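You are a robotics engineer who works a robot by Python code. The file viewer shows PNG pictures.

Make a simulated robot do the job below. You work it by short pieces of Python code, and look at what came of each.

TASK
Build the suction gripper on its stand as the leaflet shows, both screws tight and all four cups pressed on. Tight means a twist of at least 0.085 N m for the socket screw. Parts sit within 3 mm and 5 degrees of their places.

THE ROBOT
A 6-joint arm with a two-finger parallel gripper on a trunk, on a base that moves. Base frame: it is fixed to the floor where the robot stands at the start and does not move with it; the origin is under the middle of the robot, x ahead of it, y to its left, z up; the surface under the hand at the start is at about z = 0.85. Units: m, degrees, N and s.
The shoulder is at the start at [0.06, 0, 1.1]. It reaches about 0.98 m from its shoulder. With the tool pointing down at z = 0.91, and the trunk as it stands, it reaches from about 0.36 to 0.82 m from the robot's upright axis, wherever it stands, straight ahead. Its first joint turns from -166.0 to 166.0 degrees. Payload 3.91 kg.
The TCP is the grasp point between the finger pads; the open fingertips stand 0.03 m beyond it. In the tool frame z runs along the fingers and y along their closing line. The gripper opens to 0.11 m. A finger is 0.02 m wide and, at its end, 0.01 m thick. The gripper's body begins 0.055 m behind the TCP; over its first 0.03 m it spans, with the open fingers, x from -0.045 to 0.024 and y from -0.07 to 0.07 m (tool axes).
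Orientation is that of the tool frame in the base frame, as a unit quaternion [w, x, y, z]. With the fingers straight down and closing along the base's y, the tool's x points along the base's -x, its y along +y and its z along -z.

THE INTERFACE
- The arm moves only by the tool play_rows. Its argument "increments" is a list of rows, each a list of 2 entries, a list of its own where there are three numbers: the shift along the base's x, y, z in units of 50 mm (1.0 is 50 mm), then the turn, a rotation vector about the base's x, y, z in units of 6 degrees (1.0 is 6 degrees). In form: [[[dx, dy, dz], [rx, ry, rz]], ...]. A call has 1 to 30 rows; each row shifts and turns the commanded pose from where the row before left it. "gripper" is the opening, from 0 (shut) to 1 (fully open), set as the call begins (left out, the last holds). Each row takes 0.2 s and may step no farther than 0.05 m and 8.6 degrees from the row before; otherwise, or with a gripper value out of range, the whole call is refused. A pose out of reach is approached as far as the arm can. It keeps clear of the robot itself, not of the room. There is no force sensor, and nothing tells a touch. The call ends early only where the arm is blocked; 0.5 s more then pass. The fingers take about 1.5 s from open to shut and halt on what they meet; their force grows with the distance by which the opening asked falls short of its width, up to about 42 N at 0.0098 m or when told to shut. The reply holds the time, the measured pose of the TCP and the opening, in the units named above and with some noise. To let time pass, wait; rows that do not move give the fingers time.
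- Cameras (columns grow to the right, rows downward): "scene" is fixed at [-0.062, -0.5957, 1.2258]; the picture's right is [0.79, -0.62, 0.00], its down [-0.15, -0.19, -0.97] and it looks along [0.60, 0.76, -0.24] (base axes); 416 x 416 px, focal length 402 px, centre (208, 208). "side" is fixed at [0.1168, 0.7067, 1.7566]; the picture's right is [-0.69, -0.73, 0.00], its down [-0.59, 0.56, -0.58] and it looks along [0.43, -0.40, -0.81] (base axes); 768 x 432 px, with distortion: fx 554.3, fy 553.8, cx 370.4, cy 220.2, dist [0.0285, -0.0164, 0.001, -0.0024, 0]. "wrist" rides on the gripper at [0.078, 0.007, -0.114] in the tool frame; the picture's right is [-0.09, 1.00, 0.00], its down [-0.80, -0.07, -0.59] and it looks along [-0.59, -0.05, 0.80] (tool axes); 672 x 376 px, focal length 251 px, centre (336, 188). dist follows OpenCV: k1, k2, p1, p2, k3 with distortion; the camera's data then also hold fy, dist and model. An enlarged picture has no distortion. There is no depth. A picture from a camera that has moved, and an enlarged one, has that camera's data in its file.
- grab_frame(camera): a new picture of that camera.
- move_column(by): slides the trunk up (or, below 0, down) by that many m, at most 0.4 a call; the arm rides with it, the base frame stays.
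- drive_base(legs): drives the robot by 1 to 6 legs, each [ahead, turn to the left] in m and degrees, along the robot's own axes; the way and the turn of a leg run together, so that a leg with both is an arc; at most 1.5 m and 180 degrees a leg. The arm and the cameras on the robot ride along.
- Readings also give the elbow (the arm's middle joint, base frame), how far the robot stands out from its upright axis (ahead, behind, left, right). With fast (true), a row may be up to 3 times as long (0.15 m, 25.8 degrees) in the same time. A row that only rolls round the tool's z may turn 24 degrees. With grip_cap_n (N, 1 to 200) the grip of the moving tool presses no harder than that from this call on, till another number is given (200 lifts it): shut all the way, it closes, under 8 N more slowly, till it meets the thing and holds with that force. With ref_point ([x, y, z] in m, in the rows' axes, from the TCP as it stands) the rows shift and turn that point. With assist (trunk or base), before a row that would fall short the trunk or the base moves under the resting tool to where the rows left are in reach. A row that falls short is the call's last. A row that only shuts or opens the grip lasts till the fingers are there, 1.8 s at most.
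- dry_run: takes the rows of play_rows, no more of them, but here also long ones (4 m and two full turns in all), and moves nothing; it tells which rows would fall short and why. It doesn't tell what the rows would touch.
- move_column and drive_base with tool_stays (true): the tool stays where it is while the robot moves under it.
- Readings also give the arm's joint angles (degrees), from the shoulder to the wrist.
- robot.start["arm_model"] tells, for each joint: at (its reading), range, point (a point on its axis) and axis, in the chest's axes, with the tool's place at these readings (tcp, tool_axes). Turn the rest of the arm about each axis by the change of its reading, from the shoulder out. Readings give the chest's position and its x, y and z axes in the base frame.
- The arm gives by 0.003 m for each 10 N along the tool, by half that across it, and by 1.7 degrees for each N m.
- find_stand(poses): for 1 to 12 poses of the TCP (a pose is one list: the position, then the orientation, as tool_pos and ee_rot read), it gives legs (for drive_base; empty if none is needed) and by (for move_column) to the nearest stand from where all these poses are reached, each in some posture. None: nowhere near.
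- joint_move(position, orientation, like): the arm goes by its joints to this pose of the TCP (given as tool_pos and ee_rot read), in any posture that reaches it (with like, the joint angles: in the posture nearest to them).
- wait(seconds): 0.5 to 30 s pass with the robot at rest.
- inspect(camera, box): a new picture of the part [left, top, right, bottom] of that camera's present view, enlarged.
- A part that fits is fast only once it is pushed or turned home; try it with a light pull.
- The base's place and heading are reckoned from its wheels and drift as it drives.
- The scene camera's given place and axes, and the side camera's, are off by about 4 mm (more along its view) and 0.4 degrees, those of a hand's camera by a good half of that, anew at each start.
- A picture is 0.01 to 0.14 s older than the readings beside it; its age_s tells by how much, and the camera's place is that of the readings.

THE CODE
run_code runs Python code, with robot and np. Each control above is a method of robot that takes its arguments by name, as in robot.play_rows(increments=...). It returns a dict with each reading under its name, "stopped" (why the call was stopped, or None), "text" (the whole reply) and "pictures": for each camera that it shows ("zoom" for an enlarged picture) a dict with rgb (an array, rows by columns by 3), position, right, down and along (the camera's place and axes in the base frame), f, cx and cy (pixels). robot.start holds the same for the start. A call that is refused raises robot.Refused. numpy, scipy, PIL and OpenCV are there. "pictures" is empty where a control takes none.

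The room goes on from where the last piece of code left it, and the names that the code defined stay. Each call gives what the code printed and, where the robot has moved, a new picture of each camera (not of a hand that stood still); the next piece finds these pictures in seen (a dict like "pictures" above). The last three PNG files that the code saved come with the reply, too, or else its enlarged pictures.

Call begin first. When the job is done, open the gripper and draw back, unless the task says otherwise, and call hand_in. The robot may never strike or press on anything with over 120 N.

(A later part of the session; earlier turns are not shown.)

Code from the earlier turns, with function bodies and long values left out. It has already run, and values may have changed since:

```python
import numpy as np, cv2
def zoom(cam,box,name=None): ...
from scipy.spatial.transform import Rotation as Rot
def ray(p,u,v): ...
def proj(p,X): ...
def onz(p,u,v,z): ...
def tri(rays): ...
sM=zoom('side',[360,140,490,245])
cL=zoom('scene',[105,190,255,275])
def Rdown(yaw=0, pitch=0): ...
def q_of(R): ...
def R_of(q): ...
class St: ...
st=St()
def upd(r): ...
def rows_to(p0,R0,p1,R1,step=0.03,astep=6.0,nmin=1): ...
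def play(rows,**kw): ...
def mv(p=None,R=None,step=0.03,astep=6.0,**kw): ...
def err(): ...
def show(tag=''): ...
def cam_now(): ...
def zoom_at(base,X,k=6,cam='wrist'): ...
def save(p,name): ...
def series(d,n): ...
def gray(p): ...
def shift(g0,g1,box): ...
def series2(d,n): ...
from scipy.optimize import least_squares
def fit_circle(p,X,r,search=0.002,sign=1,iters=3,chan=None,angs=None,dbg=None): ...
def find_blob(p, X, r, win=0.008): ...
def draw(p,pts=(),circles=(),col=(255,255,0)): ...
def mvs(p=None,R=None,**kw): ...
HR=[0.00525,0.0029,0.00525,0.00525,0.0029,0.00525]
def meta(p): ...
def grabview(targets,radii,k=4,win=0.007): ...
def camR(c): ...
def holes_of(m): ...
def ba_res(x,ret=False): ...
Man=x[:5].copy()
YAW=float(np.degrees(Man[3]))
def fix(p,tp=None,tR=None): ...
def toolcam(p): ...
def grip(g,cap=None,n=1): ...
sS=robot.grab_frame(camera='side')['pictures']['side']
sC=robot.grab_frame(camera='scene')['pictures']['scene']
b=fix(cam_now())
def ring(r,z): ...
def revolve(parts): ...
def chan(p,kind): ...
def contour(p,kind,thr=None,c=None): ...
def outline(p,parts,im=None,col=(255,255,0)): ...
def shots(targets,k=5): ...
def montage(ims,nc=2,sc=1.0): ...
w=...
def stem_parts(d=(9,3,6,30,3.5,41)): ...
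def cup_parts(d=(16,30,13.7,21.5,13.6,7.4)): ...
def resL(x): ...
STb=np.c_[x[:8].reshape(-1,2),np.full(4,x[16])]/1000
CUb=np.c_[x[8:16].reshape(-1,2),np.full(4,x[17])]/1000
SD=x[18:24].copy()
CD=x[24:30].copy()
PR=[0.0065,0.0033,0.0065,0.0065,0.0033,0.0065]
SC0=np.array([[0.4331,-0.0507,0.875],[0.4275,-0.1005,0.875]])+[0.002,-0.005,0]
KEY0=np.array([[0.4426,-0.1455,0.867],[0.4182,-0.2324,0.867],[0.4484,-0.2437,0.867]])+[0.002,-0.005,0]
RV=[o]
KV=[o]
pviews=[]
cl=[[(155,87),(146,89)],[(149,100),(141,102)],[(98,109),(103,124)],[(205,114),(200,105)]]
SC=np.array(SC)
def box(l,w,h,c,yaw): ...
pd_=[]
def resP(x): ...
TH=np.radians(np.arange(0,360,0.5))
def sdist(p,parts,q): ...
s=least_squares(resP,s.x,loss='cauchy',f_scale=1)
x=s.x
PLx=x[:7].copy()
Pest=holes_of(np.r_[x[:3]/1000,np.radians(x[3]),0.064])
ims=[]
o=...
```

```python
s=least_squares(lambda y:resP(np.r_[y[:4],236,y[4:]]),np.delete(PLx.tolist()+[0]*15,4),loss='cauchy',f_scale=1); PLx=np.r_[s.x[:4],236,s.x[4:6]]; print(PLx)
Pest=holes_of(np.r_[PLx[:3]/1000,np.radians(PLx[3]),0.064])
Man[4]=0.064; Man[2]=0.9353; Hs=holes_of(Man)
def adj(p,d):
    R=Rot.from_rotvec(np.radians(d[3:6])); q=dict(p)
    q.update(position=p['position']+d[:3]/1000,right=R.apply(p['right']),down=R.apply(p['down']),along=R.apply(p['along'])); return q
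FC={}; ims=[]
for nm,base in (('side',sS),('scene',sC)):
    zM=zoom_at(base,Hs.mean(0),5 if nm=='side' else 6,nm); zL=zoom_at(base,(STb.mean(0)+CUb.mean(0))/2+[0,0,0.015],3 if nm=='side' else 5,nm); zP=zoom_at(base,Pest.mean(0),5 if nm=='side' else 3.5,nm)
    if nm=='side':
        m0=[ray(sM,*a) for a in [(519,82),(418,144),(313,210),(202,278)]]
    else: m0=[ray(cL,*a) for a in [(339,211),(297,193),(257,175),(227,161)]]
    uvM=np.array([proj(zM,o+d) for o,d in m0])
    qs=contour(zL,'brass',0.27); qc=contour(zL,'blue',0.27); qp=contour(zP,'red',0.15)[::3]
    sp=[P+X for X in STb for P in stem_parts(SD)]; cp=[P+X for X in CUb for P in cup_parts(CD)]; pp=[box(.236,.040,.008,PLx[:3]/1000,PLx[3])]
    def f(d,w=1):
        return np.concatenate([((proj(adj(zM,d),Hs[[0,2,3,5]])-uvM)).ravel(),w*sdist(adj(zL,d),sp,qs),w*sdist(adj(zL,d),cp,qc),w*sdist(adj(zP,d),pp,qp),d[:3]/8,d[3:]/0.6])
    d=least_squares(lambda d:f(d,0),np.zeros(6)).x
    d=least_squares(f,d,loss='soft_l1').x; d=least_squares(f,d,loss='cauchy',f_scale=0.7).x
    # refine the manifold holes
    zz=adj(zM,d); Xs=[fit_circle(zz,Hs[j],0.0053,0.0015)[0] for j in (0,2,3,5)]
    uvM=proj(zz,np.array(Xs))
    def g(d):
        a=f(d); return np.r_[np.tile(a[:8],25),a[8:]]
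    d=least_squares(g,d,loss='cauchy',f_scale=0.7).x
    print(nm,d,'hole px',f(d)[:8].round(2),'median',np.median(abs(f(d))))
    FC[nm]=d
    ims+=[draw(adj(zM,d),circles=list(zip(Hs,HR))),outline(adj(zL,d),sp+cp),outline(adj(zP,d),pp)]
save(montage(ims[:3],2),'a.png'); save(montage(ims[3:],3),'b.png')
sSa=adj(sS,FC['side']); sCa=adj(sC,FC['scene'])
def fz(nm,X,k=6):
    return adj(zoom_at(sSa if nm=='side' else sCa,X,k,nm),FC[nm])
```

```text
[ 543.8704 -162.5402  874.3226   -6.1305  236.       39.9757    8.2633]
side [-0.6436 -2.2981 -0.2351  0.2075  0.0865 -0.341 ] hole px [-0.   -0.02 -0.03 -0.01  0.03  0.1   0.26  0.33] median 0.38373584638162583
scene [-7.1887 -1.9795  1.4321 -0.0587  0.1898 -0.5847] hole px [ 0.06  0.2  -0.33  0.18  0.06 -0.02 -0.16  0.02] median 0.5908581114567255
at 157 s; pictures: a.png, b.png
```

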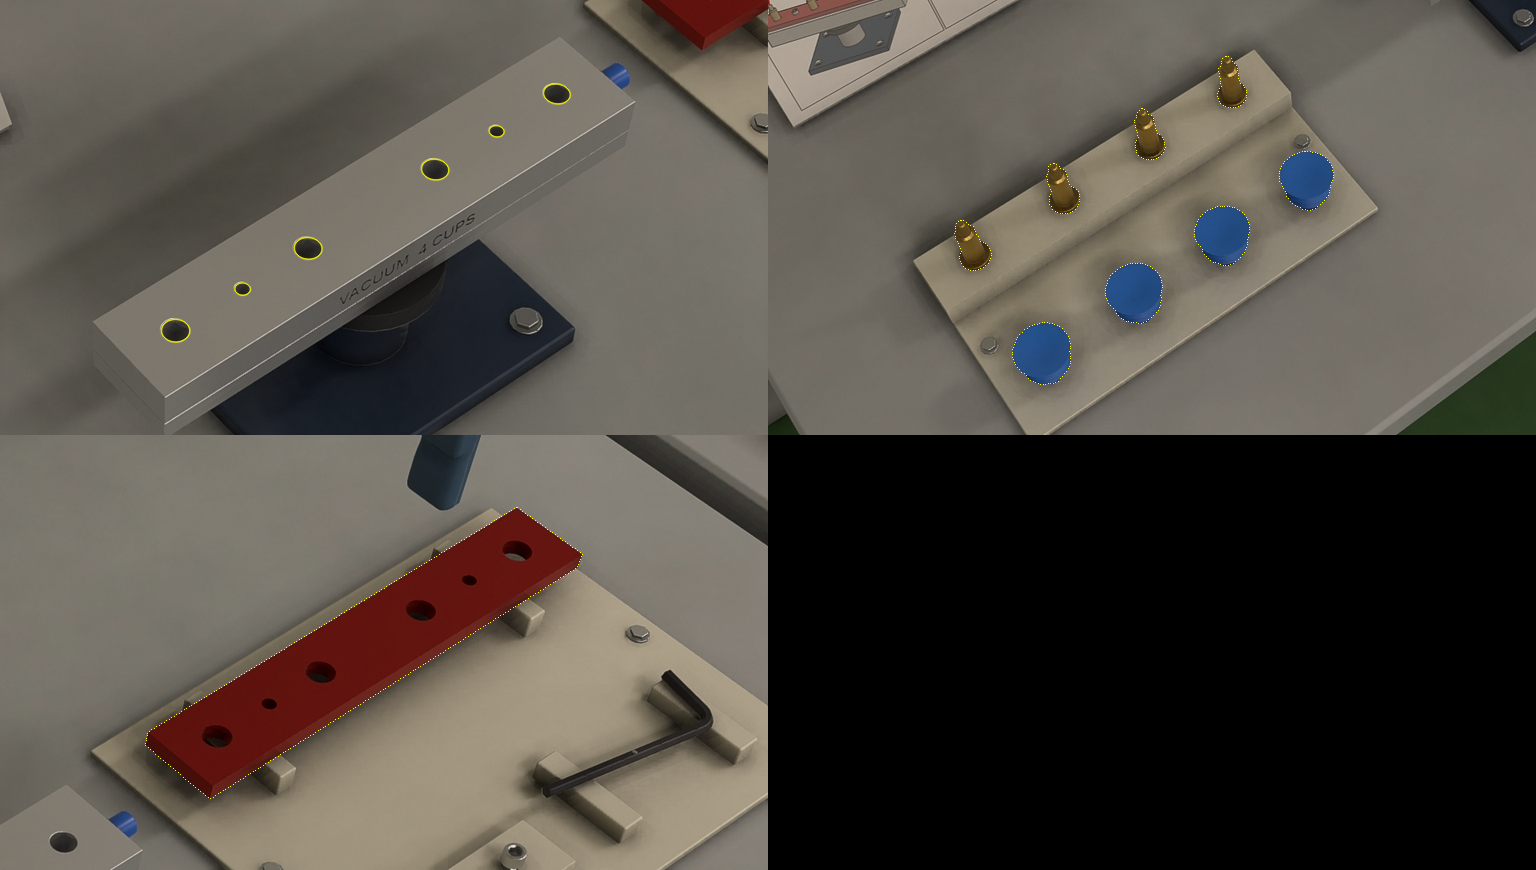

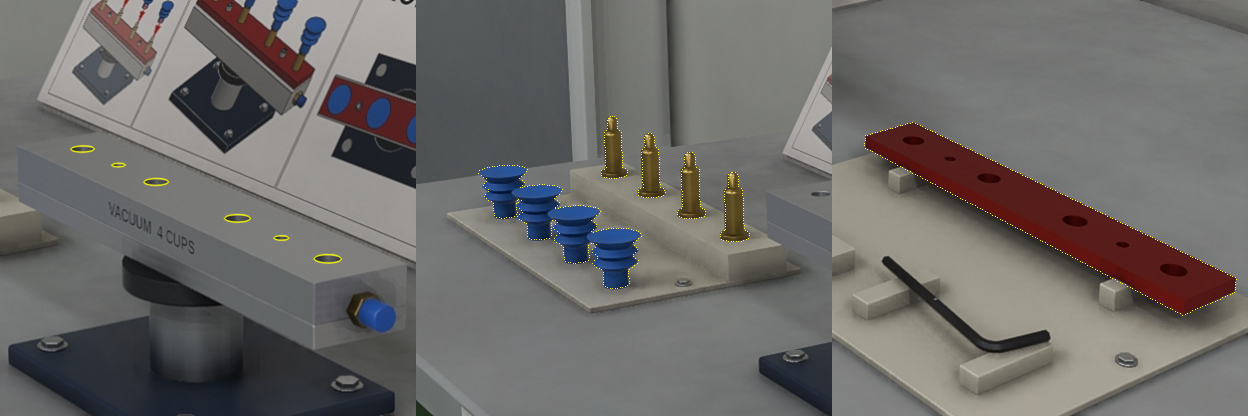

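```python
R0=Rdown(YAW)
def wshot(Xs,k=6):
    """wrist zooms at world points, all with one best-guess camera pose"""
    b=fix(cam_now()); out=[]
    for X in Xs:
        p=zoom_at(b,X,k); out.append({**p,**{k_:b[k_] for k_ in('position','right','down','along','tp','tR')}})
    return out
def fit_obj(views,parts,X0,kind,thr,sig=(2,2,0.5),tilt=0,gate=25,R=None):
    """place (and tilt) of a coloured part from outlines in views"""
    R=Rot.identity() if R is None else R
    def mk(x):
        Rr=Rot.from_rotvec(np.radians([x[3],x[4],0]))*R
        return [Rr.apply(P)+X0+x[:3]/1000 for P in parts]
    qs=[]
    for p in views:
        q=contour(p,kind,thr); q=q[np.abs(sdist(p,mk(np.zeros(5)),q))<gate]; qs.append(q[::2] if len(q)>300 else q)
    def f(x):
        m=mk(x); return np.concatenate([sdist(p,m,q) for p,q in zip(views,qs) if len(q)])
    def g(x): return np.r_[f(x),x[:3]/np.array(sig),x[3:]/max(tilt,1e-3)]
    def loss(sc):
        def L(z):
            r_=np.empty((3,len(z))); t=1+z/sc**2
            r_[0]=sc**2*np.log(t); r_[1]=1/t; r_[2]=-1/t**2/sc**2
            r_[0,-5:]=z[-5:]*30; r_[1,-5:]=30; r_[2,-5:]=0
            return r_
        return L
    x=np.zeros(5)
    for sc in (6,2,0.8): x=least_squares(g,x,loss=loss(sc),diff_step=None,x_scale=1,max_nfev=30).x
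    r_=f(x)
    return X0+x[:3]/1000,x[3:],mk(x),(np.abs(r_)<1.2).mean()
STEM=stem_parts(SD)
def travel(P,R=None,z=1.05,**kw):
    P=np.array(P,float)
    if st.cp[2]<z: mv([st.cp[0],st.cp[1],z])
    mv([P[0],P[1],max(z,P[2])],R,step=0.035,astep=8,**kw)
    if P[2]<z: mv(P)
GZ=0.011  # fingertips above the collar's foot
i=0
travel(STb[i]+[0,0,0.03+0.05],R0,gripper=0.035/0.11); show()
v=wshot([STb[i]+[0,0,0.015]],5)
X,t,m,q=fit_obj(v,STEM,STb[i],'brass',0.22); print((X-STb[i])*1000,q,'tool',(v[0]['tp']-(X-STb[i])-st.cp)*1000)
save(outline(v[0],m),'a.png')
```

```text
p [0.5838 0.4058 0.9526] err mm [-1.45 -0.45  1.47] deg [-0.01 -0.11 -0.07] gap 0.0347 t 161.8
[ 0.1282 -0.6861  0.0266] 0.6607142857142857 tool [-0.9464  0.469   0.5455]
at 162 s; pictures: scene, wrist, side, a.png
```

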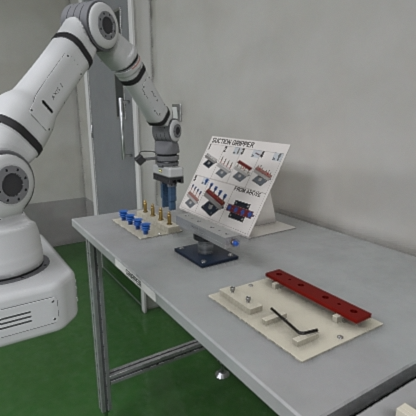

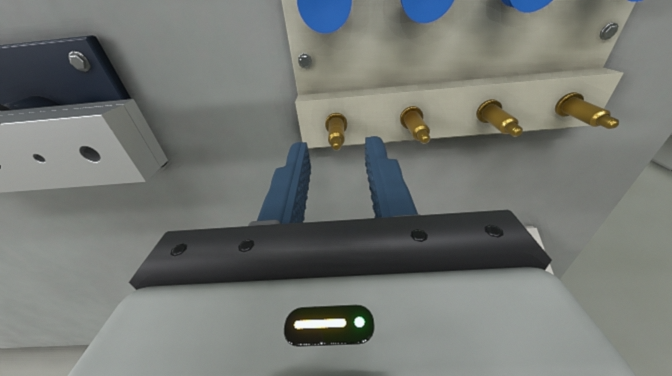

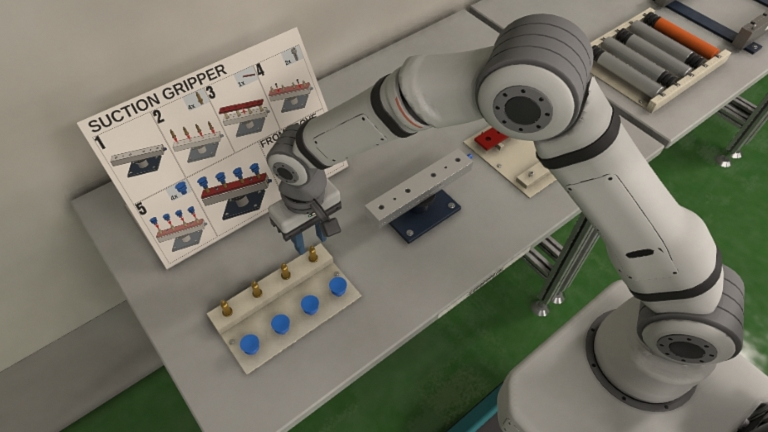

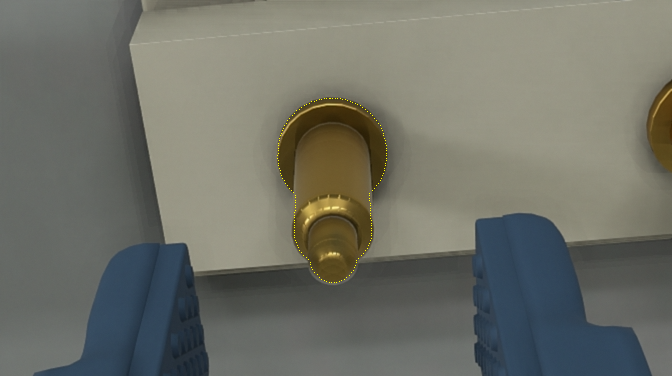

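```python
mv(STb[i]+[0.0005,-0.0002,0.03+GZ],step=0.01); show()
v=wshot([STb[i]+[0,0,0.015]],6)
X,t,m,q=fit_obj(v,STEM,STb[i],'brass',0.22); print('stem in tool',v[0]['tR'].inv().apply(X-v[0]['tp'])*1000,q)
grip(0,cap=25,n=2); upd(robot.wait(seconds=0.7)); show('closed')
v1=wshot([STb[i]+[0,0,0.015]],6)
mv(st.cp+[0,0,0.006],step=0.002); show('up6')
mv(st.cp+[0,0,0.034],step=0.004); show('up40')
v2=wshot([st.p-[0,0,0.03]],6)
save(montage([v[0]['rgb'],v1[0]['rgb'],v2[0]['rgb'],fz('scene',st.p-[0,0,0.035],12)['rgb']]),'a.png')
```

```text
p [0.585  0.4064 0.9125] err mm [-0.75  0.35  0.37] deg [-0.01 -0.11 -0.07] gap 0.0347 t 162.9
stem in tool [-0.1734 -0.487  41.3831] 0.5893719806763285
closed p [0.5847 0.406  0.9128] err mm [-1.05 -0.05  0.67] deg [ 0.    0.   -0.07] gap 0.0107 t 165.7
up6 p [0.5841 0.4066 0.9185] err mm [-1.65  0.55  0.37] deg [ 0.    0.   -0.07] gap 0.0107 t 166.7
up40 p [0.5841 0.4059 0.9515] err mm [-1.65 -0.15 -0.63] deg [ 0.    0.   -0.07] gap 0.0107 t 169.1
at 169 s; pictures: scene, wrist, side, a.png
```

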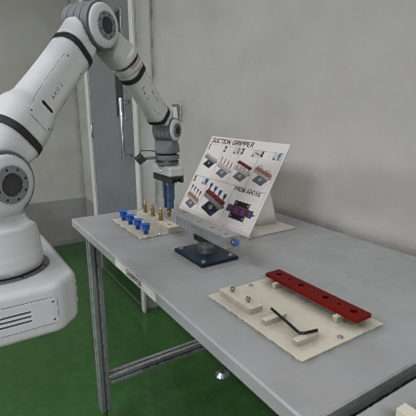

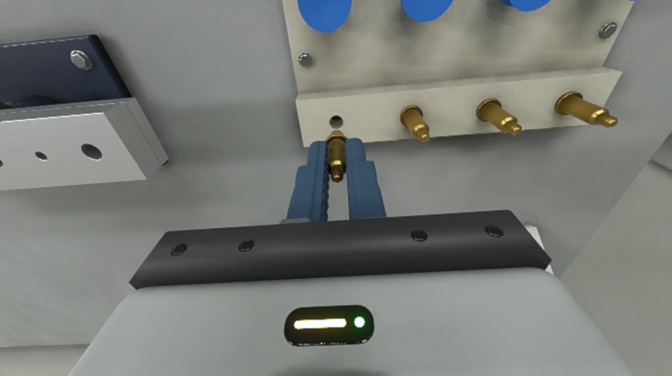

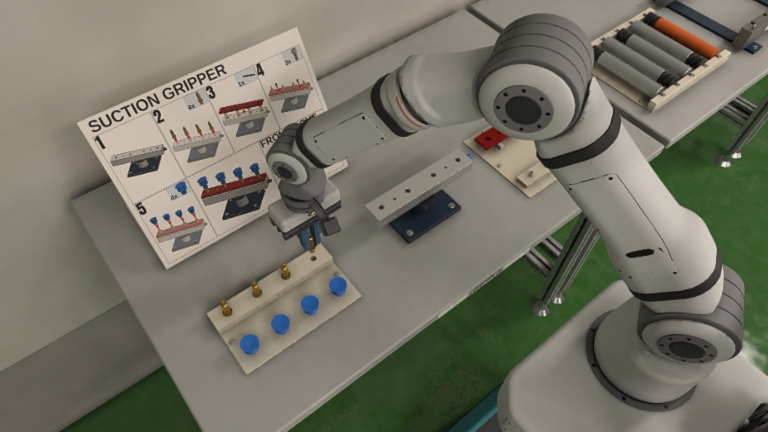

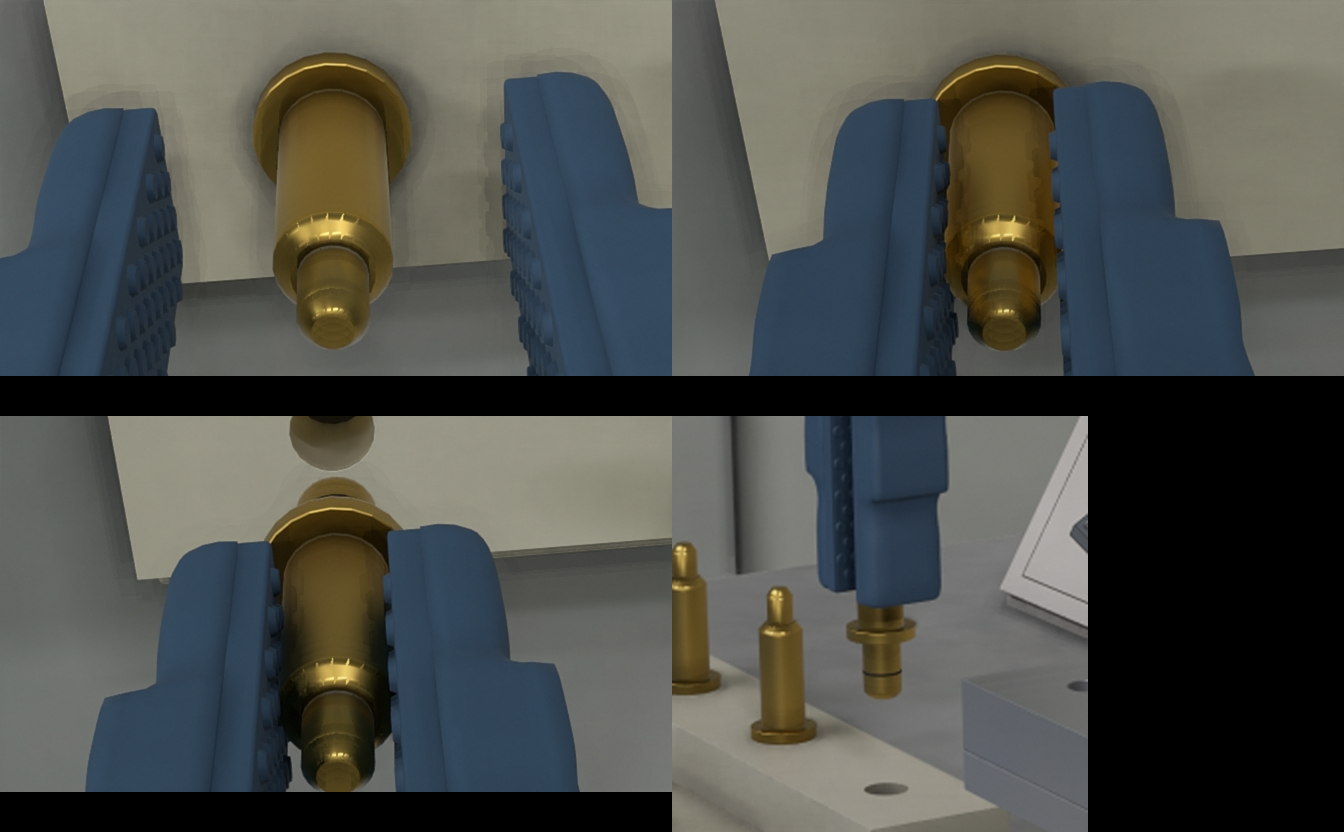

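```python
STEMF=STEM+revolve([[(0.0049,0),(0.0049,-0.0148),(0.0038,-0.016)]])
j=5
travel(Hs[j]+[0.0005,0,0.0414+0.021],z=1.02); upd(robot.wait(seconds=0.5)); show()
Xg=st.cp-[0,0,0.0414]
vs=[fz('scene',Xg-[0,0,0.005],10),fz('side',Xg-[0,0,0.005],12)]
X,t,m,q=fit_obj(vs,STEMF,Xg,'brass',0.27,sig=(3,3,3),tilt=1,gate=12); print('fixed cams: stem-hole',(X-Hs[j])*1000,t,q)
def locate(js,k=6):
    """wrist camera place from the manifold's holes"""
    v=wshot([Hs[j] for j in js],k); obs=[]
    for p,j in zip(v,js):
        X1,r1,res=fit_circle(p,find_blob(p,Hs[j],HR[j],0.003)[0],HR[j],0.0012); obs.append((p,j,proj(p,X1)))
    def f(d): return np.concatenate([(proj(adj(p,d),Hs[j])-uv)/0.3 for p,j,uv in obs]+[d[:3]/0.5,d[3:]/0.05])
    s=least_squares(f,np.zeros(6)); return s.x,v[0],s.fun
d,b,fun=locate([2,3,4]); print('loc',d,fun.round(1))
w=zoom_at(b if False else fix(cam_now()),st.p-[0,0,0.03],6); w=adj({**w,**{k_:b[k_] for k_ in('position','right','down','along')}},d)
X2,t2,m2,q2=fit_obj([w],STEMF,X,'brass',0.22,sig=(3,3,0.3),tilt=0.3,gate=12); print('wrist: stem-hole',(X2-Hs[j])*1000,t2,q2)
def ov(p,m,circ=()):
    pp=dict(p); pp['rgb']=draw(p,circles=circ,col=(0,255,0)); return outline(p,m,pp['rgb'])
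save(montage([ov(vs[0],m,[(Hs[j],0.0053)]),ov(vs[1],m,[(Hs[j],0.0053)]),ov(w,m2,[(Hs[j],0.0053)])]),'a.png')
```

```text
p [0.5497 0.2634 0.9971] err mm [-0.17 -1.59 -0.6 ] deg [ 0.22 -0.13  0.04] gap 0.0 t 172.9
Traceback (most recent call last):
  File "code27", line 7, in <module>
    X,t,m,q=fit_obj(vs,STEMF,Xg,'brass',0.27,sig=(3,3,3),tilt=1,gate=12); print('fixed cams: stem-hole',(X-Hs[j])*1000,t,q)
            ~~~~~~~^^^^^^^^^^^^^^^^^^^^^^^^^^^^^^^^^^^^^^^^^^^^^^^^^^^^^
  File "code25", line 29, in fit_obj
    for sc in (6,2,0.8): x=least_squares(g,x,loss=loss(sc),diff_step=None,x_scale=1,max_nfev=30).x
                           ~~~~~~~~~~~~~^^^^^^^^^^^^^^^^^^^^^^^^^^^^^^^^^^^^^^^^^^^^^^^^^^^^^^^^
  File "code25", line 20, in g
    def g(x): return np.r_[f(x),x[:3]/np.array(sig),x[3:]/max(tilt,1e-3)]
                           ~^^^
  File "code25", line 19, in f
    m=mk(x); return np.concatenate([sdist(p,m,q) for p,q in zip(views,qs) if len(q)])
                    ~~~~~~~~~~~~~~^^^^^^^^^^^^^^^^^^^^^^^^^^^^^^^^^^^^^^^^^^^^^^^^^^^
ValueError: need at least one array to concatenate
at 173 s; pictures: scene, wrist, side, 489_zoom.png, 490_zoom.png
```

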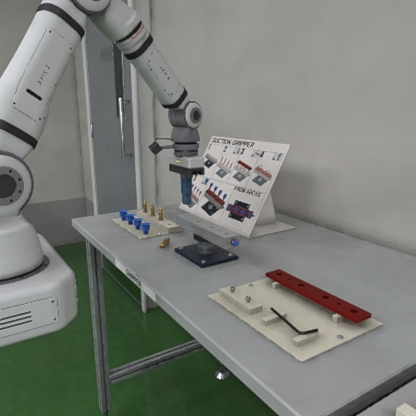

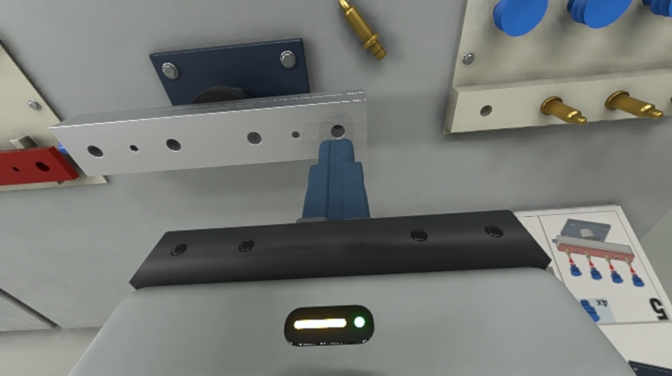

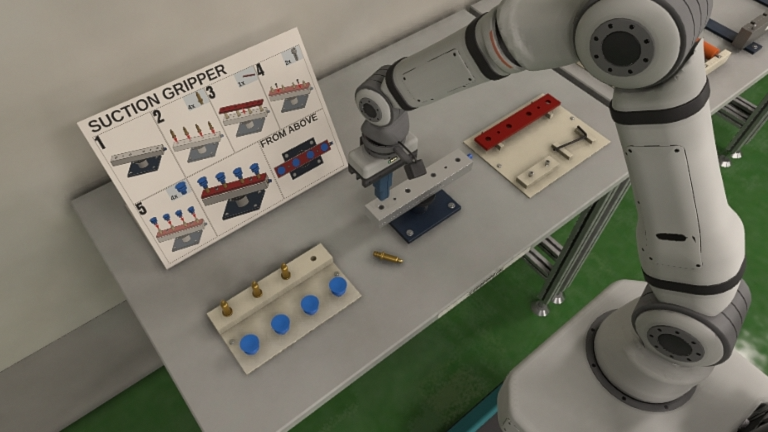

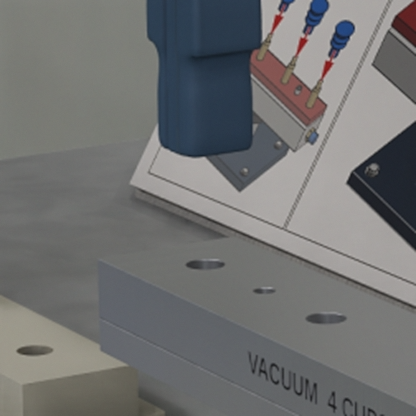

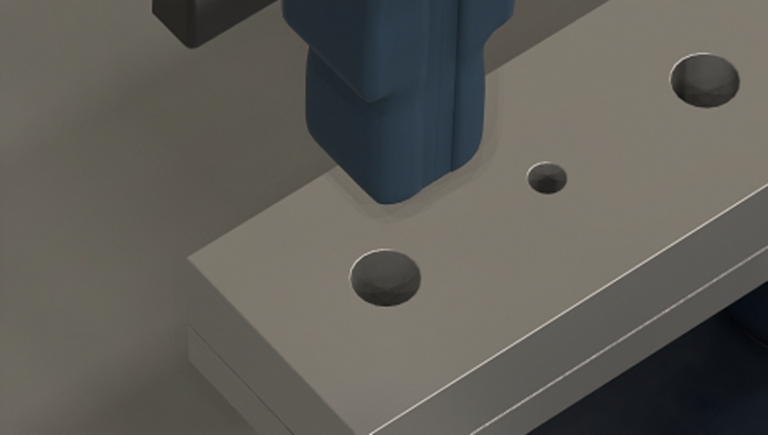

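```python
mv(st.cp+[0,0,0.03],gripper=0.04/0.11)
Xa=onz(sSa,*(lambda u,v:(u,v))(388,257),0.857); print(Xa)
mv([0.47,0.33,1.03]); mv([0.47,0.325,0.97]); upd(robot.wait(seconds=0.5)); show()
w=wshot([Xa],4)[0]; zs=fz('side',Xa,8); zc=fz('scene',Xa,10)
save(montage([w['rgb'],zs['rgb'],zc['rgb']]),'a.png')
```

```text
[0.4969 0.2968 0.857 ]
 p [0.469  0.3247 0.9711] err mm [-1.  -0.3  1.1] deg [ 0.22 -0.13  0.04] gap 0.0399 t 176.5
at 176 s; pictures: scene, wrist, side, a.png
```

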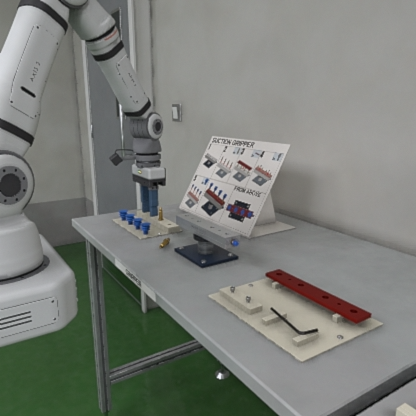

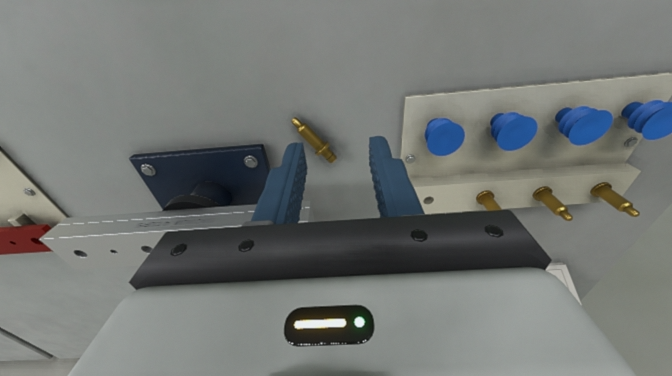

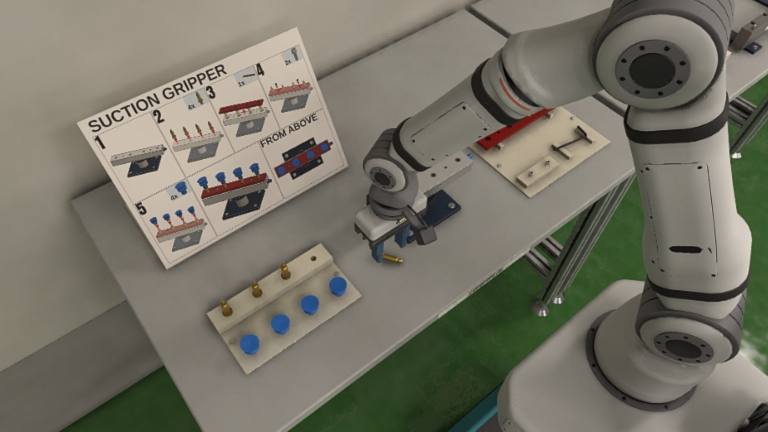

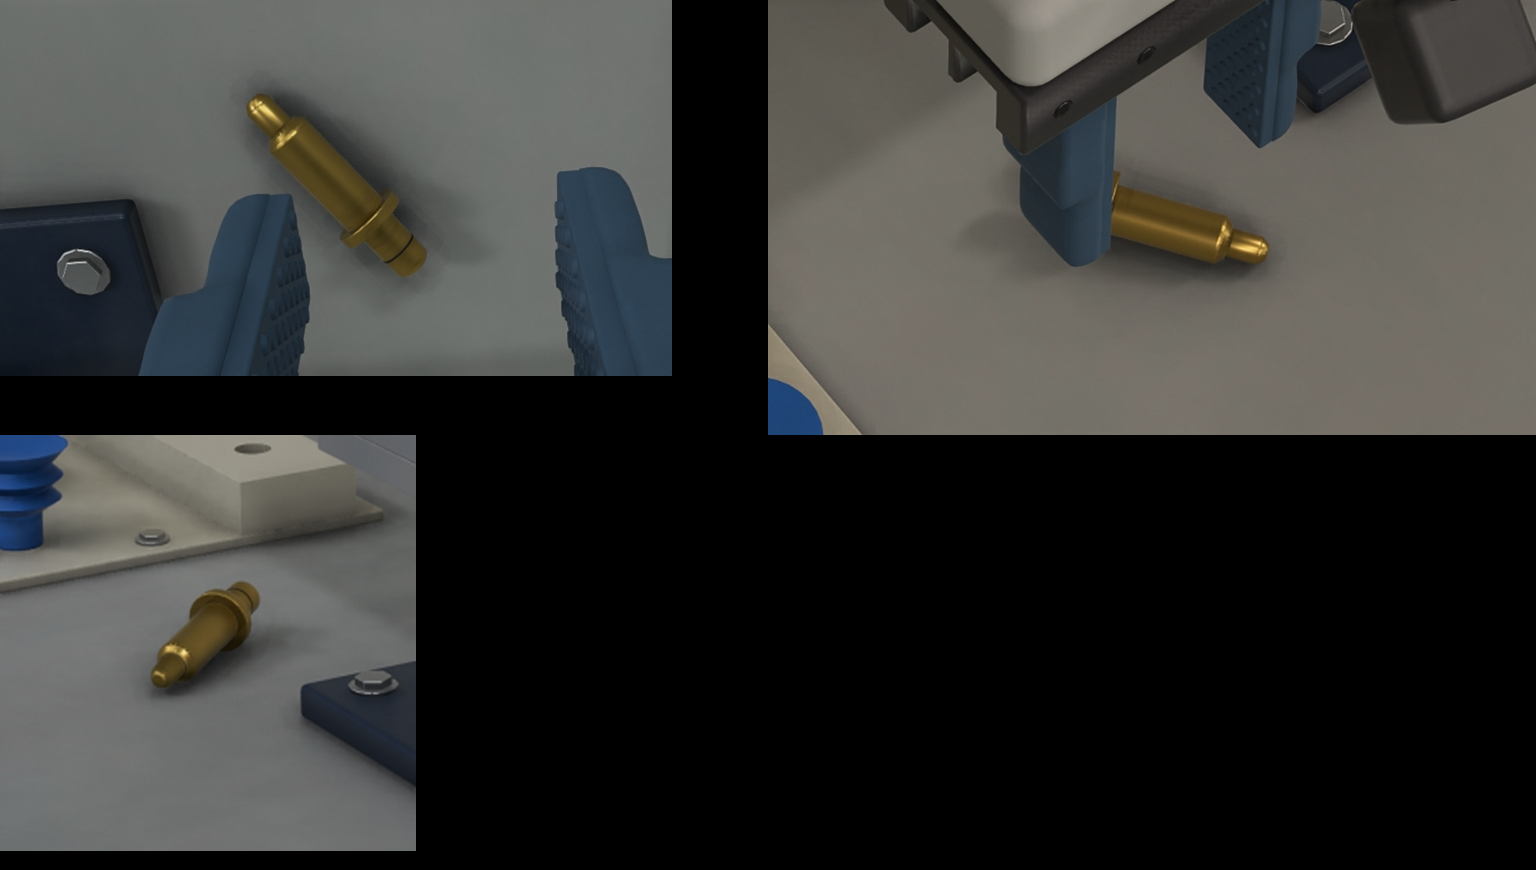

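```python
def fit_obj(views,parts,X0,kind,thr,sig=(2,2,0.5),tilt=0,gate=25,R=None,spin=0):
    R=Rot.identity() if R is None else R
    def RR(x): return R*Rot.from_rotvec(np.radians(x[3:6]))
    def mk(x):
        Rr=RR(x); return [Rr.apply(P)+X0+x[:3]/1000 for P in parts]
    qs=[]
    thr=thr if isinstance(thr,(list,tuple)) else [thr]*len(views)
    for p,th in zip(views,thr):
        q=contour(p,kind,th) if isinstance(kind,str) else kind(p)
        if len(q): q=q[np.abs(sdist(p,mk(np.zeros(6)),q))<gate]
        qs.append(q[::2] if len(q)>300 else q)
    if sum(map(len,qs))<20: raise RuntimeError('part not seen where expected')
    def f(x):
        m=mk(x); return np.concatenate([sdist(p,m,q) for p,q in zip(views,qs) if len(q)])
    def g(x): return np.r_[f(x),x[:3]/np.array(sig),x[3:5]/max(tilt,1e-3),x[5]/max(spin,1e-3)]
    def loss(sc):
        def L(z):
            r_=np.empty((3,len(z))); t=1+z/sc**2
            r_[0]=sc**2*np.log(t); r_[1]=1/t; r_[2]=-1/t**2/sc**2
            r_[0,-6:]=z[-6:]*10; r_[1,-6:]=10; r_[2,-6:]=0
            return r_
        return L
    def jac(x):
        g0=g(x); return np.stack([(g(x+0.01*e)-g0)/0.01 for e in np.eye(6)],1)
    x=np.zeros(6)
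    for sc in (6,2,0.8): x=least_squares(g,x,jac=jac,loss=loss(sc),max_nfev=25).x
    r_=f(x)
    return X0+x[:3]/1000,RR(x),mk(x),round(float((np.abs(r_)<1.2).mean()),2)
def Rz_to(a):
    a=np.array(a)/np.linalg.norm(a); c=np.cross([0,0,1],a); s_=np.linalg.norm(c)
    return Rot.from_rotvec(c/s_*np.arctan2(s_,a[2])) if s_>1e-9 else Rot.identity()
nip,e1=tri([ray(w,254,98),ray(zc,159,679-435),ray(zs,1267-768,249)]); spg,e2=tri([ray(w,414,268),ray(zc,247,594-435)]); print(nip,e1,spg,e2,np.linalg.norm(nip-spg))
a=(nip-spg)/np.linalg.norm(nip-spg)
XL,RL,m,q=fit_obj([w,zs,zc],STEMF,nip-a*0.0414,'brass',[0.22,0.3,0.27],sig=(3,3,3),tilt=5,R=Rz_to(a),gate=15)
aL=RL.apply([0,0,1]); print(XL,aL,q,'heading',np.degrees(np.arctan2(-aL[1],-aL[0])))
save(montage([outline(p,m) for p in (w,zs,zc)]),'a.png')
```

```text
[0.4719 0.283  0.8554] [np.float64(0.73), np.float64(0.14), np.float64(0.62)] [0.5202 0.3121 0.8619] [np.float64(0.09), np.float64(0.09)] 0.05678150063902941
[0.5068 0.3043 0.8593] [-0.849  -0.5184 -0.1023] 0.77 heading 31.41007665522913
at 176 s; pictures: a.png
```

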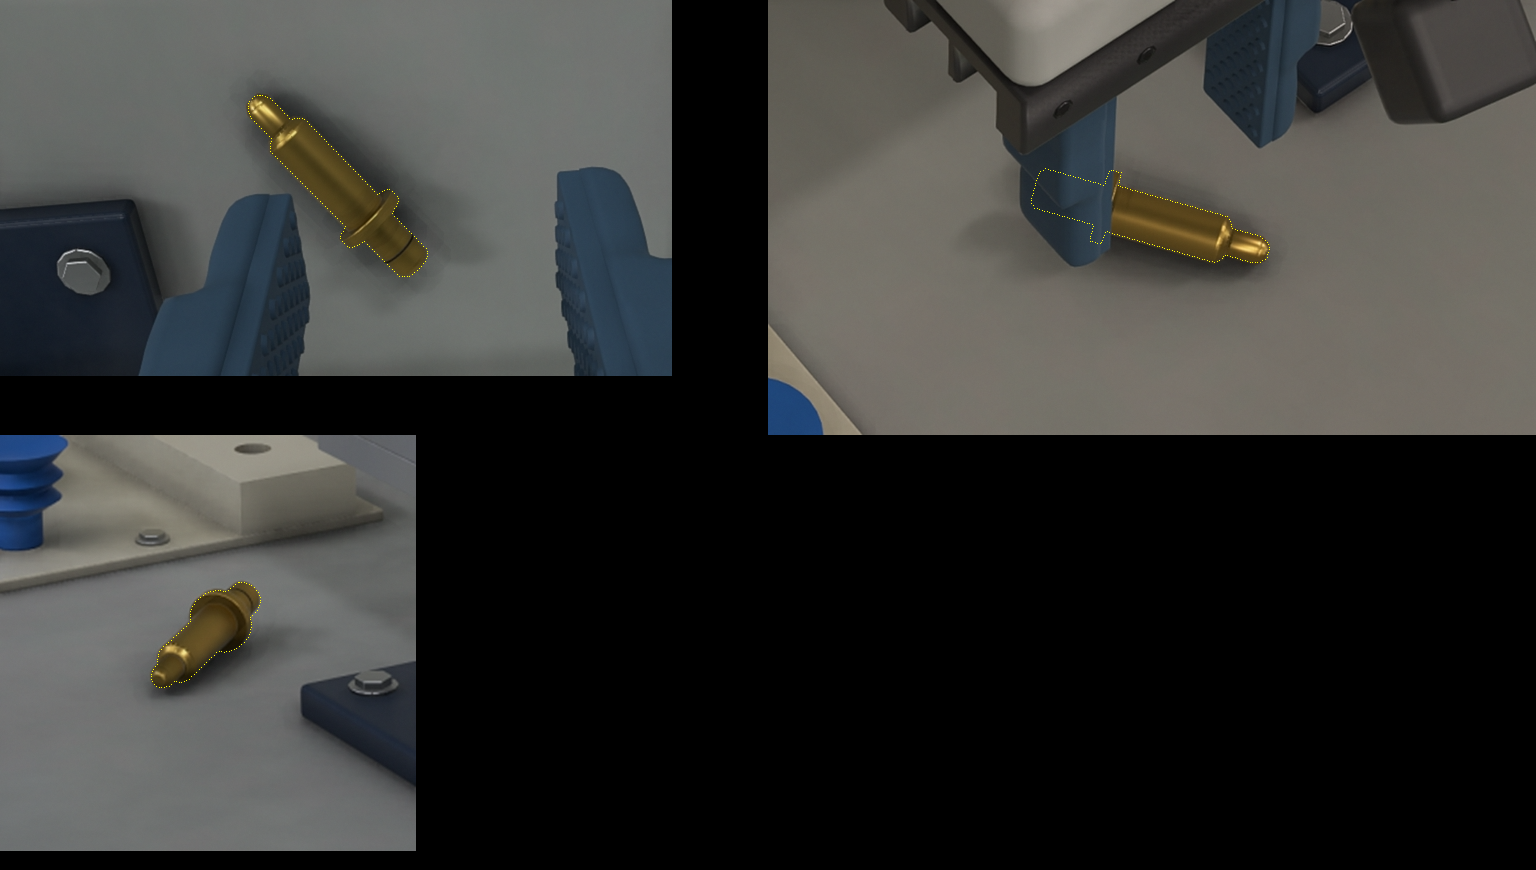

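```python
hd=np.degrees(np.arctan2(-aL[1],-aL[0])); th_=40
Rp=Rdown(hd,th_)
corner=XL+aL*0.021; corner[2]=0.8512
Pp=corner-Rp.apply([0.01,0,0.03]); print(Pp)
def dry(path):
    rows=[];p0,R_=st.cp,st.cR
    for P,R in path:
        rows+=rows_to(p0,R_,P,R,0.5,60); p0,R_=np.array(P),R
    r=robot.dry_run(increments=rows); print(r['text'])
Rf=Rdown(YAW,-55.9)
dry([(Pp+[0,0,0.10],Rp),(Pp,Rp),(Pp+[-0.02,0,0.14],Rp),([0.50,0.29,1.03],R0),([0.56,0.265,1.0],Rf),([0.57,0.265,0.96],Rf)])
print('leaflet top',tri([ray(sSa,297,28),ray(sCa,291,145)]),tri([ray(sSa,78,122),ray(sCa,212,136)]), 'foot',tri([ray(sSa,348,166),ray(sCa,249,237)]))
```

```text
[0.4791 0.2873 0.8806]
would fall short: row 1, 2, 3 (row 1: the arm can't take that pose from this posture; short by 0.017 m and 22.0 degrees; another posture of the arm reaches the last pose; with assist the robot looks for a place from which the rows are in reach)
leaflet top (array([0.8689, 0.1788, 1.1136]), [np.float64(0.55), np.float64(0.55)]) (array([0.9114, 0.5954, 1.1165]), [np.float64(1.7), np.float64(1.7)]) foot (array([0.7211, 0.1959, 0.8552]), [np.float64(0.71), np.float64(0.71)])
at 176 s; pictures: scene, wrist, side
```

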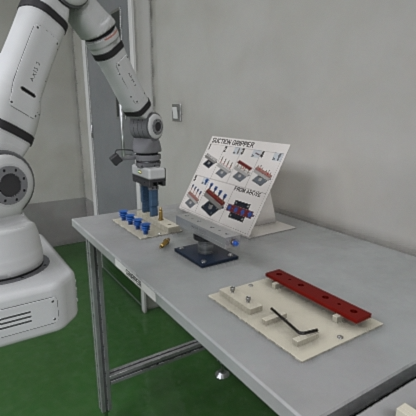

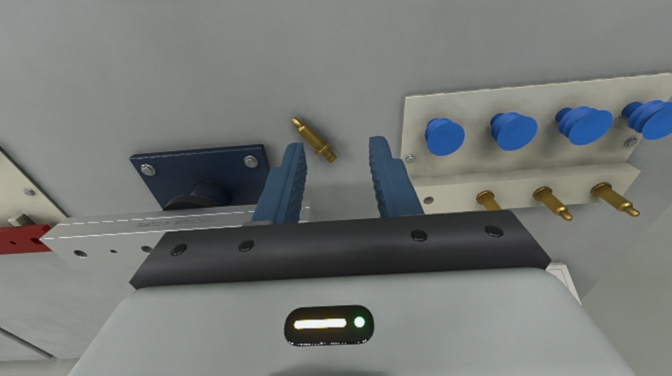

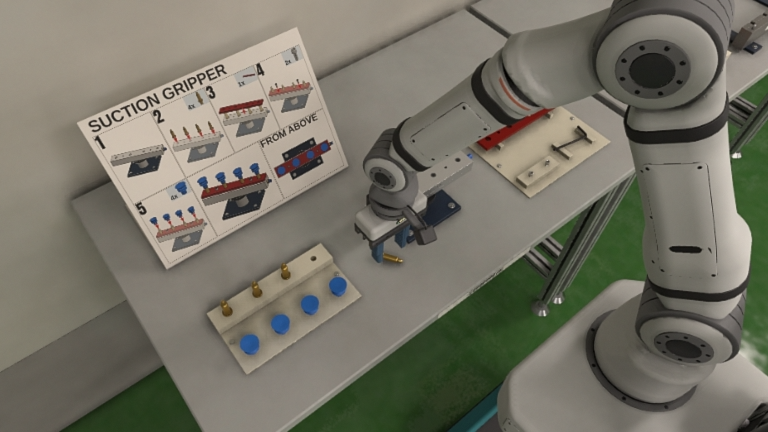

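```python
AM=robot.start['arm_model']; JI=[0,1,3,4,5,6]
Aat=np.array(AM['at'])[JI]; Apt=np.array(AM['point'])[JI]; Aax=np.array(AM['axis'])[JI]; Aax/=np.linalg.norm(Aax,axis=1,keepdims=True); Arg=np.array(AM['range'])[JI]
Rt0=Rot.from_matrix(np.array(AM['tool_axes']).T)
def chest(dz=0):
    return np.array(st.r['chest position'])+[0,0,dz],Rot.from_matrix(np.array(st.r['chest axes']).T)
def fk(q,dz=0):
    M=np.eye(3); t=np.zeros(3); pts=[];axs=[]
    for i in range(6):
        pts.append(M@Apt[i]+t); axs.append(M@Aax[i])
        Ri=Rot.from_rotvec(Aax[i]*np.radians(q[i]-Aat[i])).as_matrix()
        t=t+M@(Apt[i]-Ri@Apt[i]); M=M@Ri
    c,Rc=chest(dz)
    return c+Rc.apply(M@np.array(AM['tcp'])+t),Rc*Rot.from_matrix(M)*Rt0,c+Rc.apply(np.array(pts)),Rc.apply(np.array(axs))
def ik(P,R,q0,dz=0):
    q=np.array(q0,float)
    for it in range(60):
        p,Rq,pts,axs=fk(q,dz); e=np.r_[np.array(P)-p,(R*Rq.inv()).as_rotvec()*0.3]
        if np.linalg.norm(e)<1e-5: break
        J=np.vstack([np.cross(axs,p-pts).T,axs.T*0.3]); dq=np.degrees(J.T@np.linalg.solve(J@J.T+1e-5*np.eye(6),e))
        q+=dq*min(1,10/np.abs(dq).max())
    return q,np.linalg.norm(e)
def qnow(): return np.array(st.r['joint angles'])[JI]
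def trace(path,dz=0,q0=None,start=None,pr=True):
    q=qnow() if q0 is None else np.array(q0); p0,R_=(st.cp,st.cR) if start is None else start
    q,_=ik(p0,R_,q,dz); worst=1e9; minj5=1e9
    for P,R in path:
        rv=(R*R_.inv()).as_rotvec(); n=int(max(2,np.linalg.norm(rv)/0.1,np.linalg.norm(np.array(P)-p0)/0.03)); em=0
        for k in range(1,n+1):
            q,e=ik(p0+(np.array(P)-p0)*k/n,Rot.from_rotvec(rv*k/n)*R_,q,dz); em=max(em,e)
            worst=min(worst,(q-Arg[:,0]).min(),(Arg[:,1]-q).min()); minj5=min(minj5,abs(q[4]))
        p0,R_=np.array(P,float),R
        if pr: print('  ',np.round(P,3),q.round(0),'margin',round(worst),'min|j5|',round(minj5),'FAIL' if em>1e-3 else '')
    return q,worst,minj5
print(fk(qnow())[0],st.p)
for dz in (0,-0.15,-0.25):
    print(dz); trace([(Pp+[-0.02,0,0.10],Rp),(Pp,Rp),(Pp+[-0.02,0,0.14],Rp),([0.50,0.29,1.03],R0),([0.56,0.265,1.0],Rf),([0.57,0.265,0.96],Rf)],dz)
```

```text
[0.4694 0.3249 0.9687] [0.469  0.3247 0.9711]
0
   [0.459 0.287 0.981] [ -13.   13.  148.  141.   24. -162.] margin -1 min|j5| 5 
   [0.479 0.287 0.881] [ -13.   34.  144.  155.   39. -179.] margin -7 min|j5| 5 
   [0.459 0.287 1.021] [ -13.    6.  147.  125.   18. -144.] margin -7 min|j5| 5 
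   [0.5  0.29 1.03] [-20.  17. 117.  -0.  46.  20.] margin -7 min|j5| 5 
   [0.56  0.265 1.   ] [-11.  54.  73.  10. 109.  10.] margin -7 min|j5| 5 
   [0.57  0.265 0.96 ] [-11.  58.  70.  10. 107.  10.] margin -7 min|j5| 5 
-0.15
   [0.459 0.287 0.981] [-13.  -9. 139.  51.  19. -68.] margin 8 min|j5| 19 
   [0.479 0.287 0.881] [ -13.    7.  143.  116.   17. -135.] margin 4 min|j5| 15 
   [0.459 0.287 1.021] [-13. -12. 135.  38.  25. -54.] margin 4 min|j5| 15 
   [0.5  0.29 1.03] [-20.   8. 104.  -0.  68.  20.] margin 4 min|j5| 15 
   [0.56  0.265 1.   ] [-11.  44.  66.  12. 124.  14.] margin -9 min|j5| 15 
   [0.57  0.265 0.96 ] [-11.  48.  66.  12. 121.  13.] margin -9 min|j5| 15 
-0.25
   [0.459 0.287 0.981] [-13. -16. 128.  27.  33. -42.] margin 19 min|j5| 33 
   [0.479 0.287 0.881] [-13.  -6. 136.  52.  19. -69.] margin 11 min|j5| 19 
   [0.459 0.287 1.021] [-13. -17. 123.  24.  39. -37.] margin 11 min|j5| 19 
   [0.5  0.29 1.03] [-20.   5.  91.  -0.  83.  20.] margin 11 min|j5| 19 
   [0.56  0.265 1.   ] [-11.  42.  55.  15. 138.  18.] margin -23 min|j5| 19 
   [0.57  0.265 0.96 ] [-11.  44.  57.  14. 134.  16.] margin -23 min|j5| 19
at 176 s; pictures: none, as the robot has not moved
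```

```python
mv([0.46,0.29,1.01],Rdown(hd),astep=8); show()
def column(by):
    r=upd(robot.move_column(by=by,tool_stays=True)); 
    if r['stopped']: print('STOPPED',r['stopped'])
    upd(robot.wait(seconds=0.5)); show('column')
column(-0.25); print(st.r['text'])
mv(Pp+[-0.01,-0.006,0.10],Rp,astep=5,gripper=0.032/0.11); show()
mv(Pp+[0,0,0.03],step=0.015); upd(robot.wait(seconds=0.5)); show(); print(st.r['joint angles'])
w=wshot([XL+aL*0.012],5)[0]
X,R_,m,q=fit_obj([w],STEMF,XL,'brass',0.22,sig=(2,2,0.3),tilt=1,R=RL,gate=20); print((X-XL)*1000,q)
save(montage([outline(w,m),fz('scene',st.p,4)['rgb']]),'a.png')
```

```text
p [0.4591 0.292  1.0109] err mm [-0.9  2.   0.9] deg [ 0.19  0.17 -0.2 ] gap 0.0399 t 177.9
column p [0.4593 0.2901 1.012 ] err mm [-0.7  0.1  2. ] deg [ 0.22  0.06 -0.34] gap 0.0399 t 182.4
time_s: 182.4
tool_pos: [0.4593, 0.2901, 1.012]
ee_rot: [0.0, -0.268, 0.964, 0.002]
finger_gap: 0.0399
joint angles: [-21.2, 0.0, 0.0, 101.2, 0.2, 78.9, -15.4]
elbow: [0.1001, 0.1888, 1.252]
trunk travel left (down, up): [-0.275, 0.335]
robot x, y, heading: [0.0076, 0.1851, -5.3]
stands out: [0.493, 0.26, 0.263, 0.263]
chest position: [0.0074, 0.1855, 0.8505]
chest axes: [[0.9956, -0.0939, -0.0001], [0.0939, 0.9956, 0.0], [0.0001, 0.0, 1.0]]
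 p [0.4679 0.2809 0.9807] err mm [-1.15 -0.44  0.09] deg [-0.13 -0.11 -0.12] gap 0.0318 t 184.5
 p [0.4762 0.2881 0.9121] err mm [-2.85  0.76  1.49] deg [-0.16 -0.   -0.11] gap 0.0318 t 186.3
[-13.3, -8.8, 0.0, 134.1, 41.7, 22.5, -58.0]
[-1.2342 -1.15   -0.1631] 0.54
at 186 s; pictures: scene, wrist, side, a.png
```

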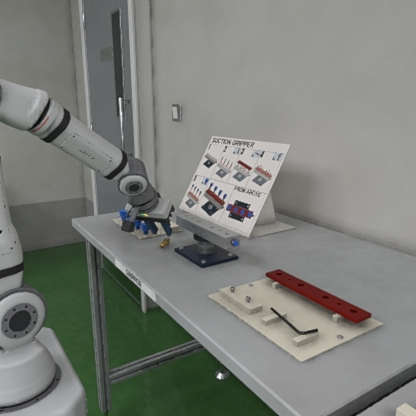

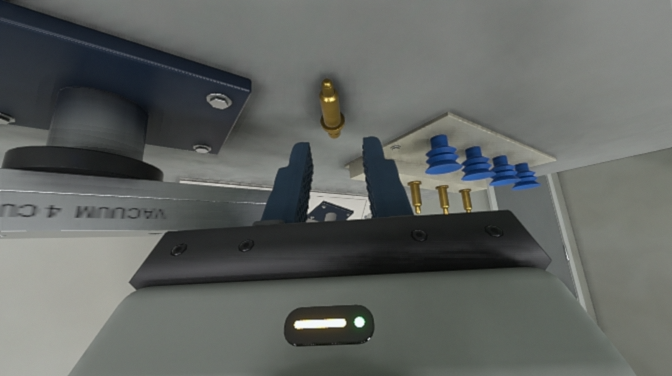

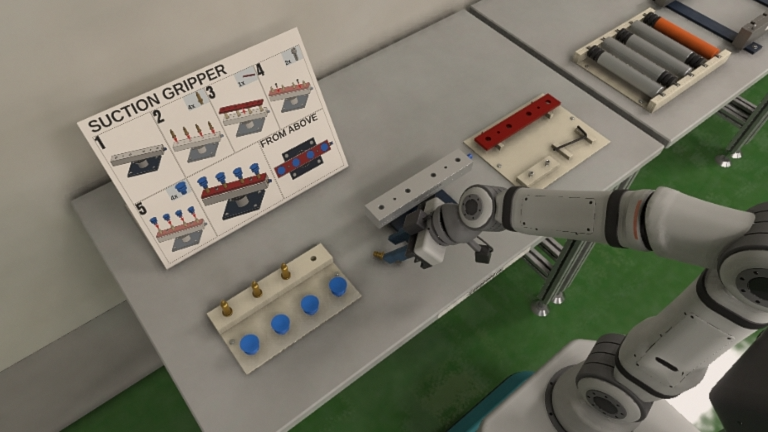

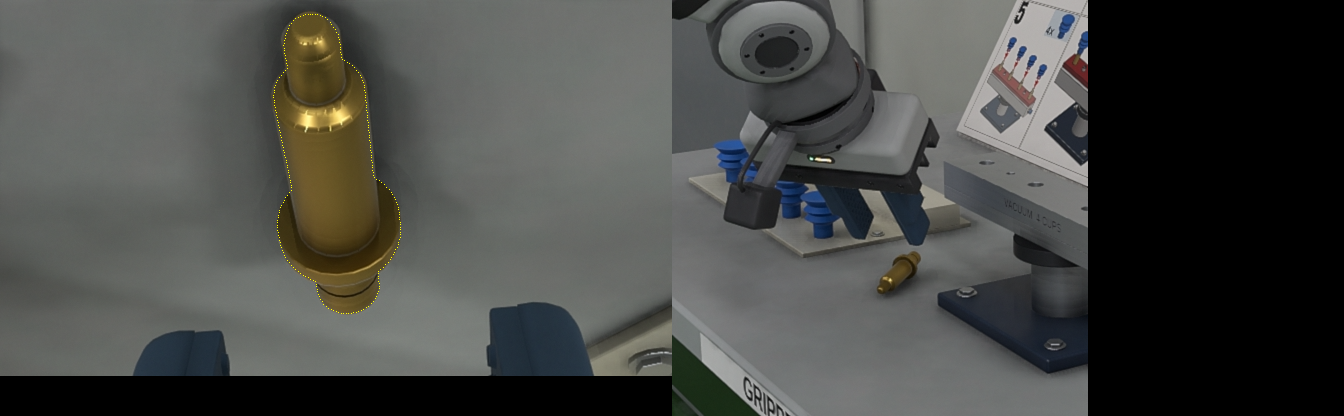

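```python
mv(Pp+[0,0,0.004],step=0.008); upd(robot.wait(seconds=0.5)); show()
def rel_stem(X0,R_,sig=(2,2,2),tilt=1):
    w=wshot([X0+R_.apply([0,0,0.015])],5)[0]
    X,Rr,m,q=fit_obj([w],STEMF,X0,'brass',0.22,sig=sig,tilt=tilt,R=R_,gate=25)
    return w,X,Rr,m,q
w,X,Rr,m,q=rel_stem(XL,RL); tp=w['tp']-(X-XL); print('tool by picture - Pp',(tp-Pp)*1000,q)
mv(Pp+[0,0,0.0],step=0.002); upd(robot.wait(seconds=0.5)); show()
w,X,Rr,m,q=rel_stem(XL,RL); tp=w['tp']-(X-XL); print('tool by picture - Pp',(tp-Pp)*1000,q)
zc=fz('scene',XL,10)
cs=[tp+w['tR'].apply([sx*0.01,sy*0.016,0.03]) for sx in(-1,1) for sy in(-1,1)]; print(np.array(cs))
save(montage([outline(w,m),draw(zc,cs)]),'a.png')
```

```text
p [0.4772 0.2887 0.8848] err mm [-1.85  1.36  0.19] deg [-0.3  -0.04 -0.04] gap 0.0318 t 188.0
tool by picture - Pp [-0.8174  1.2678  4.9469] 0.54
 p [0.478  0.2878 0.8812] err mm [-1.05  0.46  0.59] deg [-0.09 -0.02  0.06] gap 0.0318 t 189.1
tool by picture - Pp [-1.3839  0.4336  0.9528] 0.55
[[0.509  0.2881 0.865 ]
 [0.4923 0.3154 0.865 ]
 [0.4959 0.2801 0.8522]
 [0.4792 0.3074 0.8521]]
at 189 s; pictures: scene, wrist, side, a.png
```

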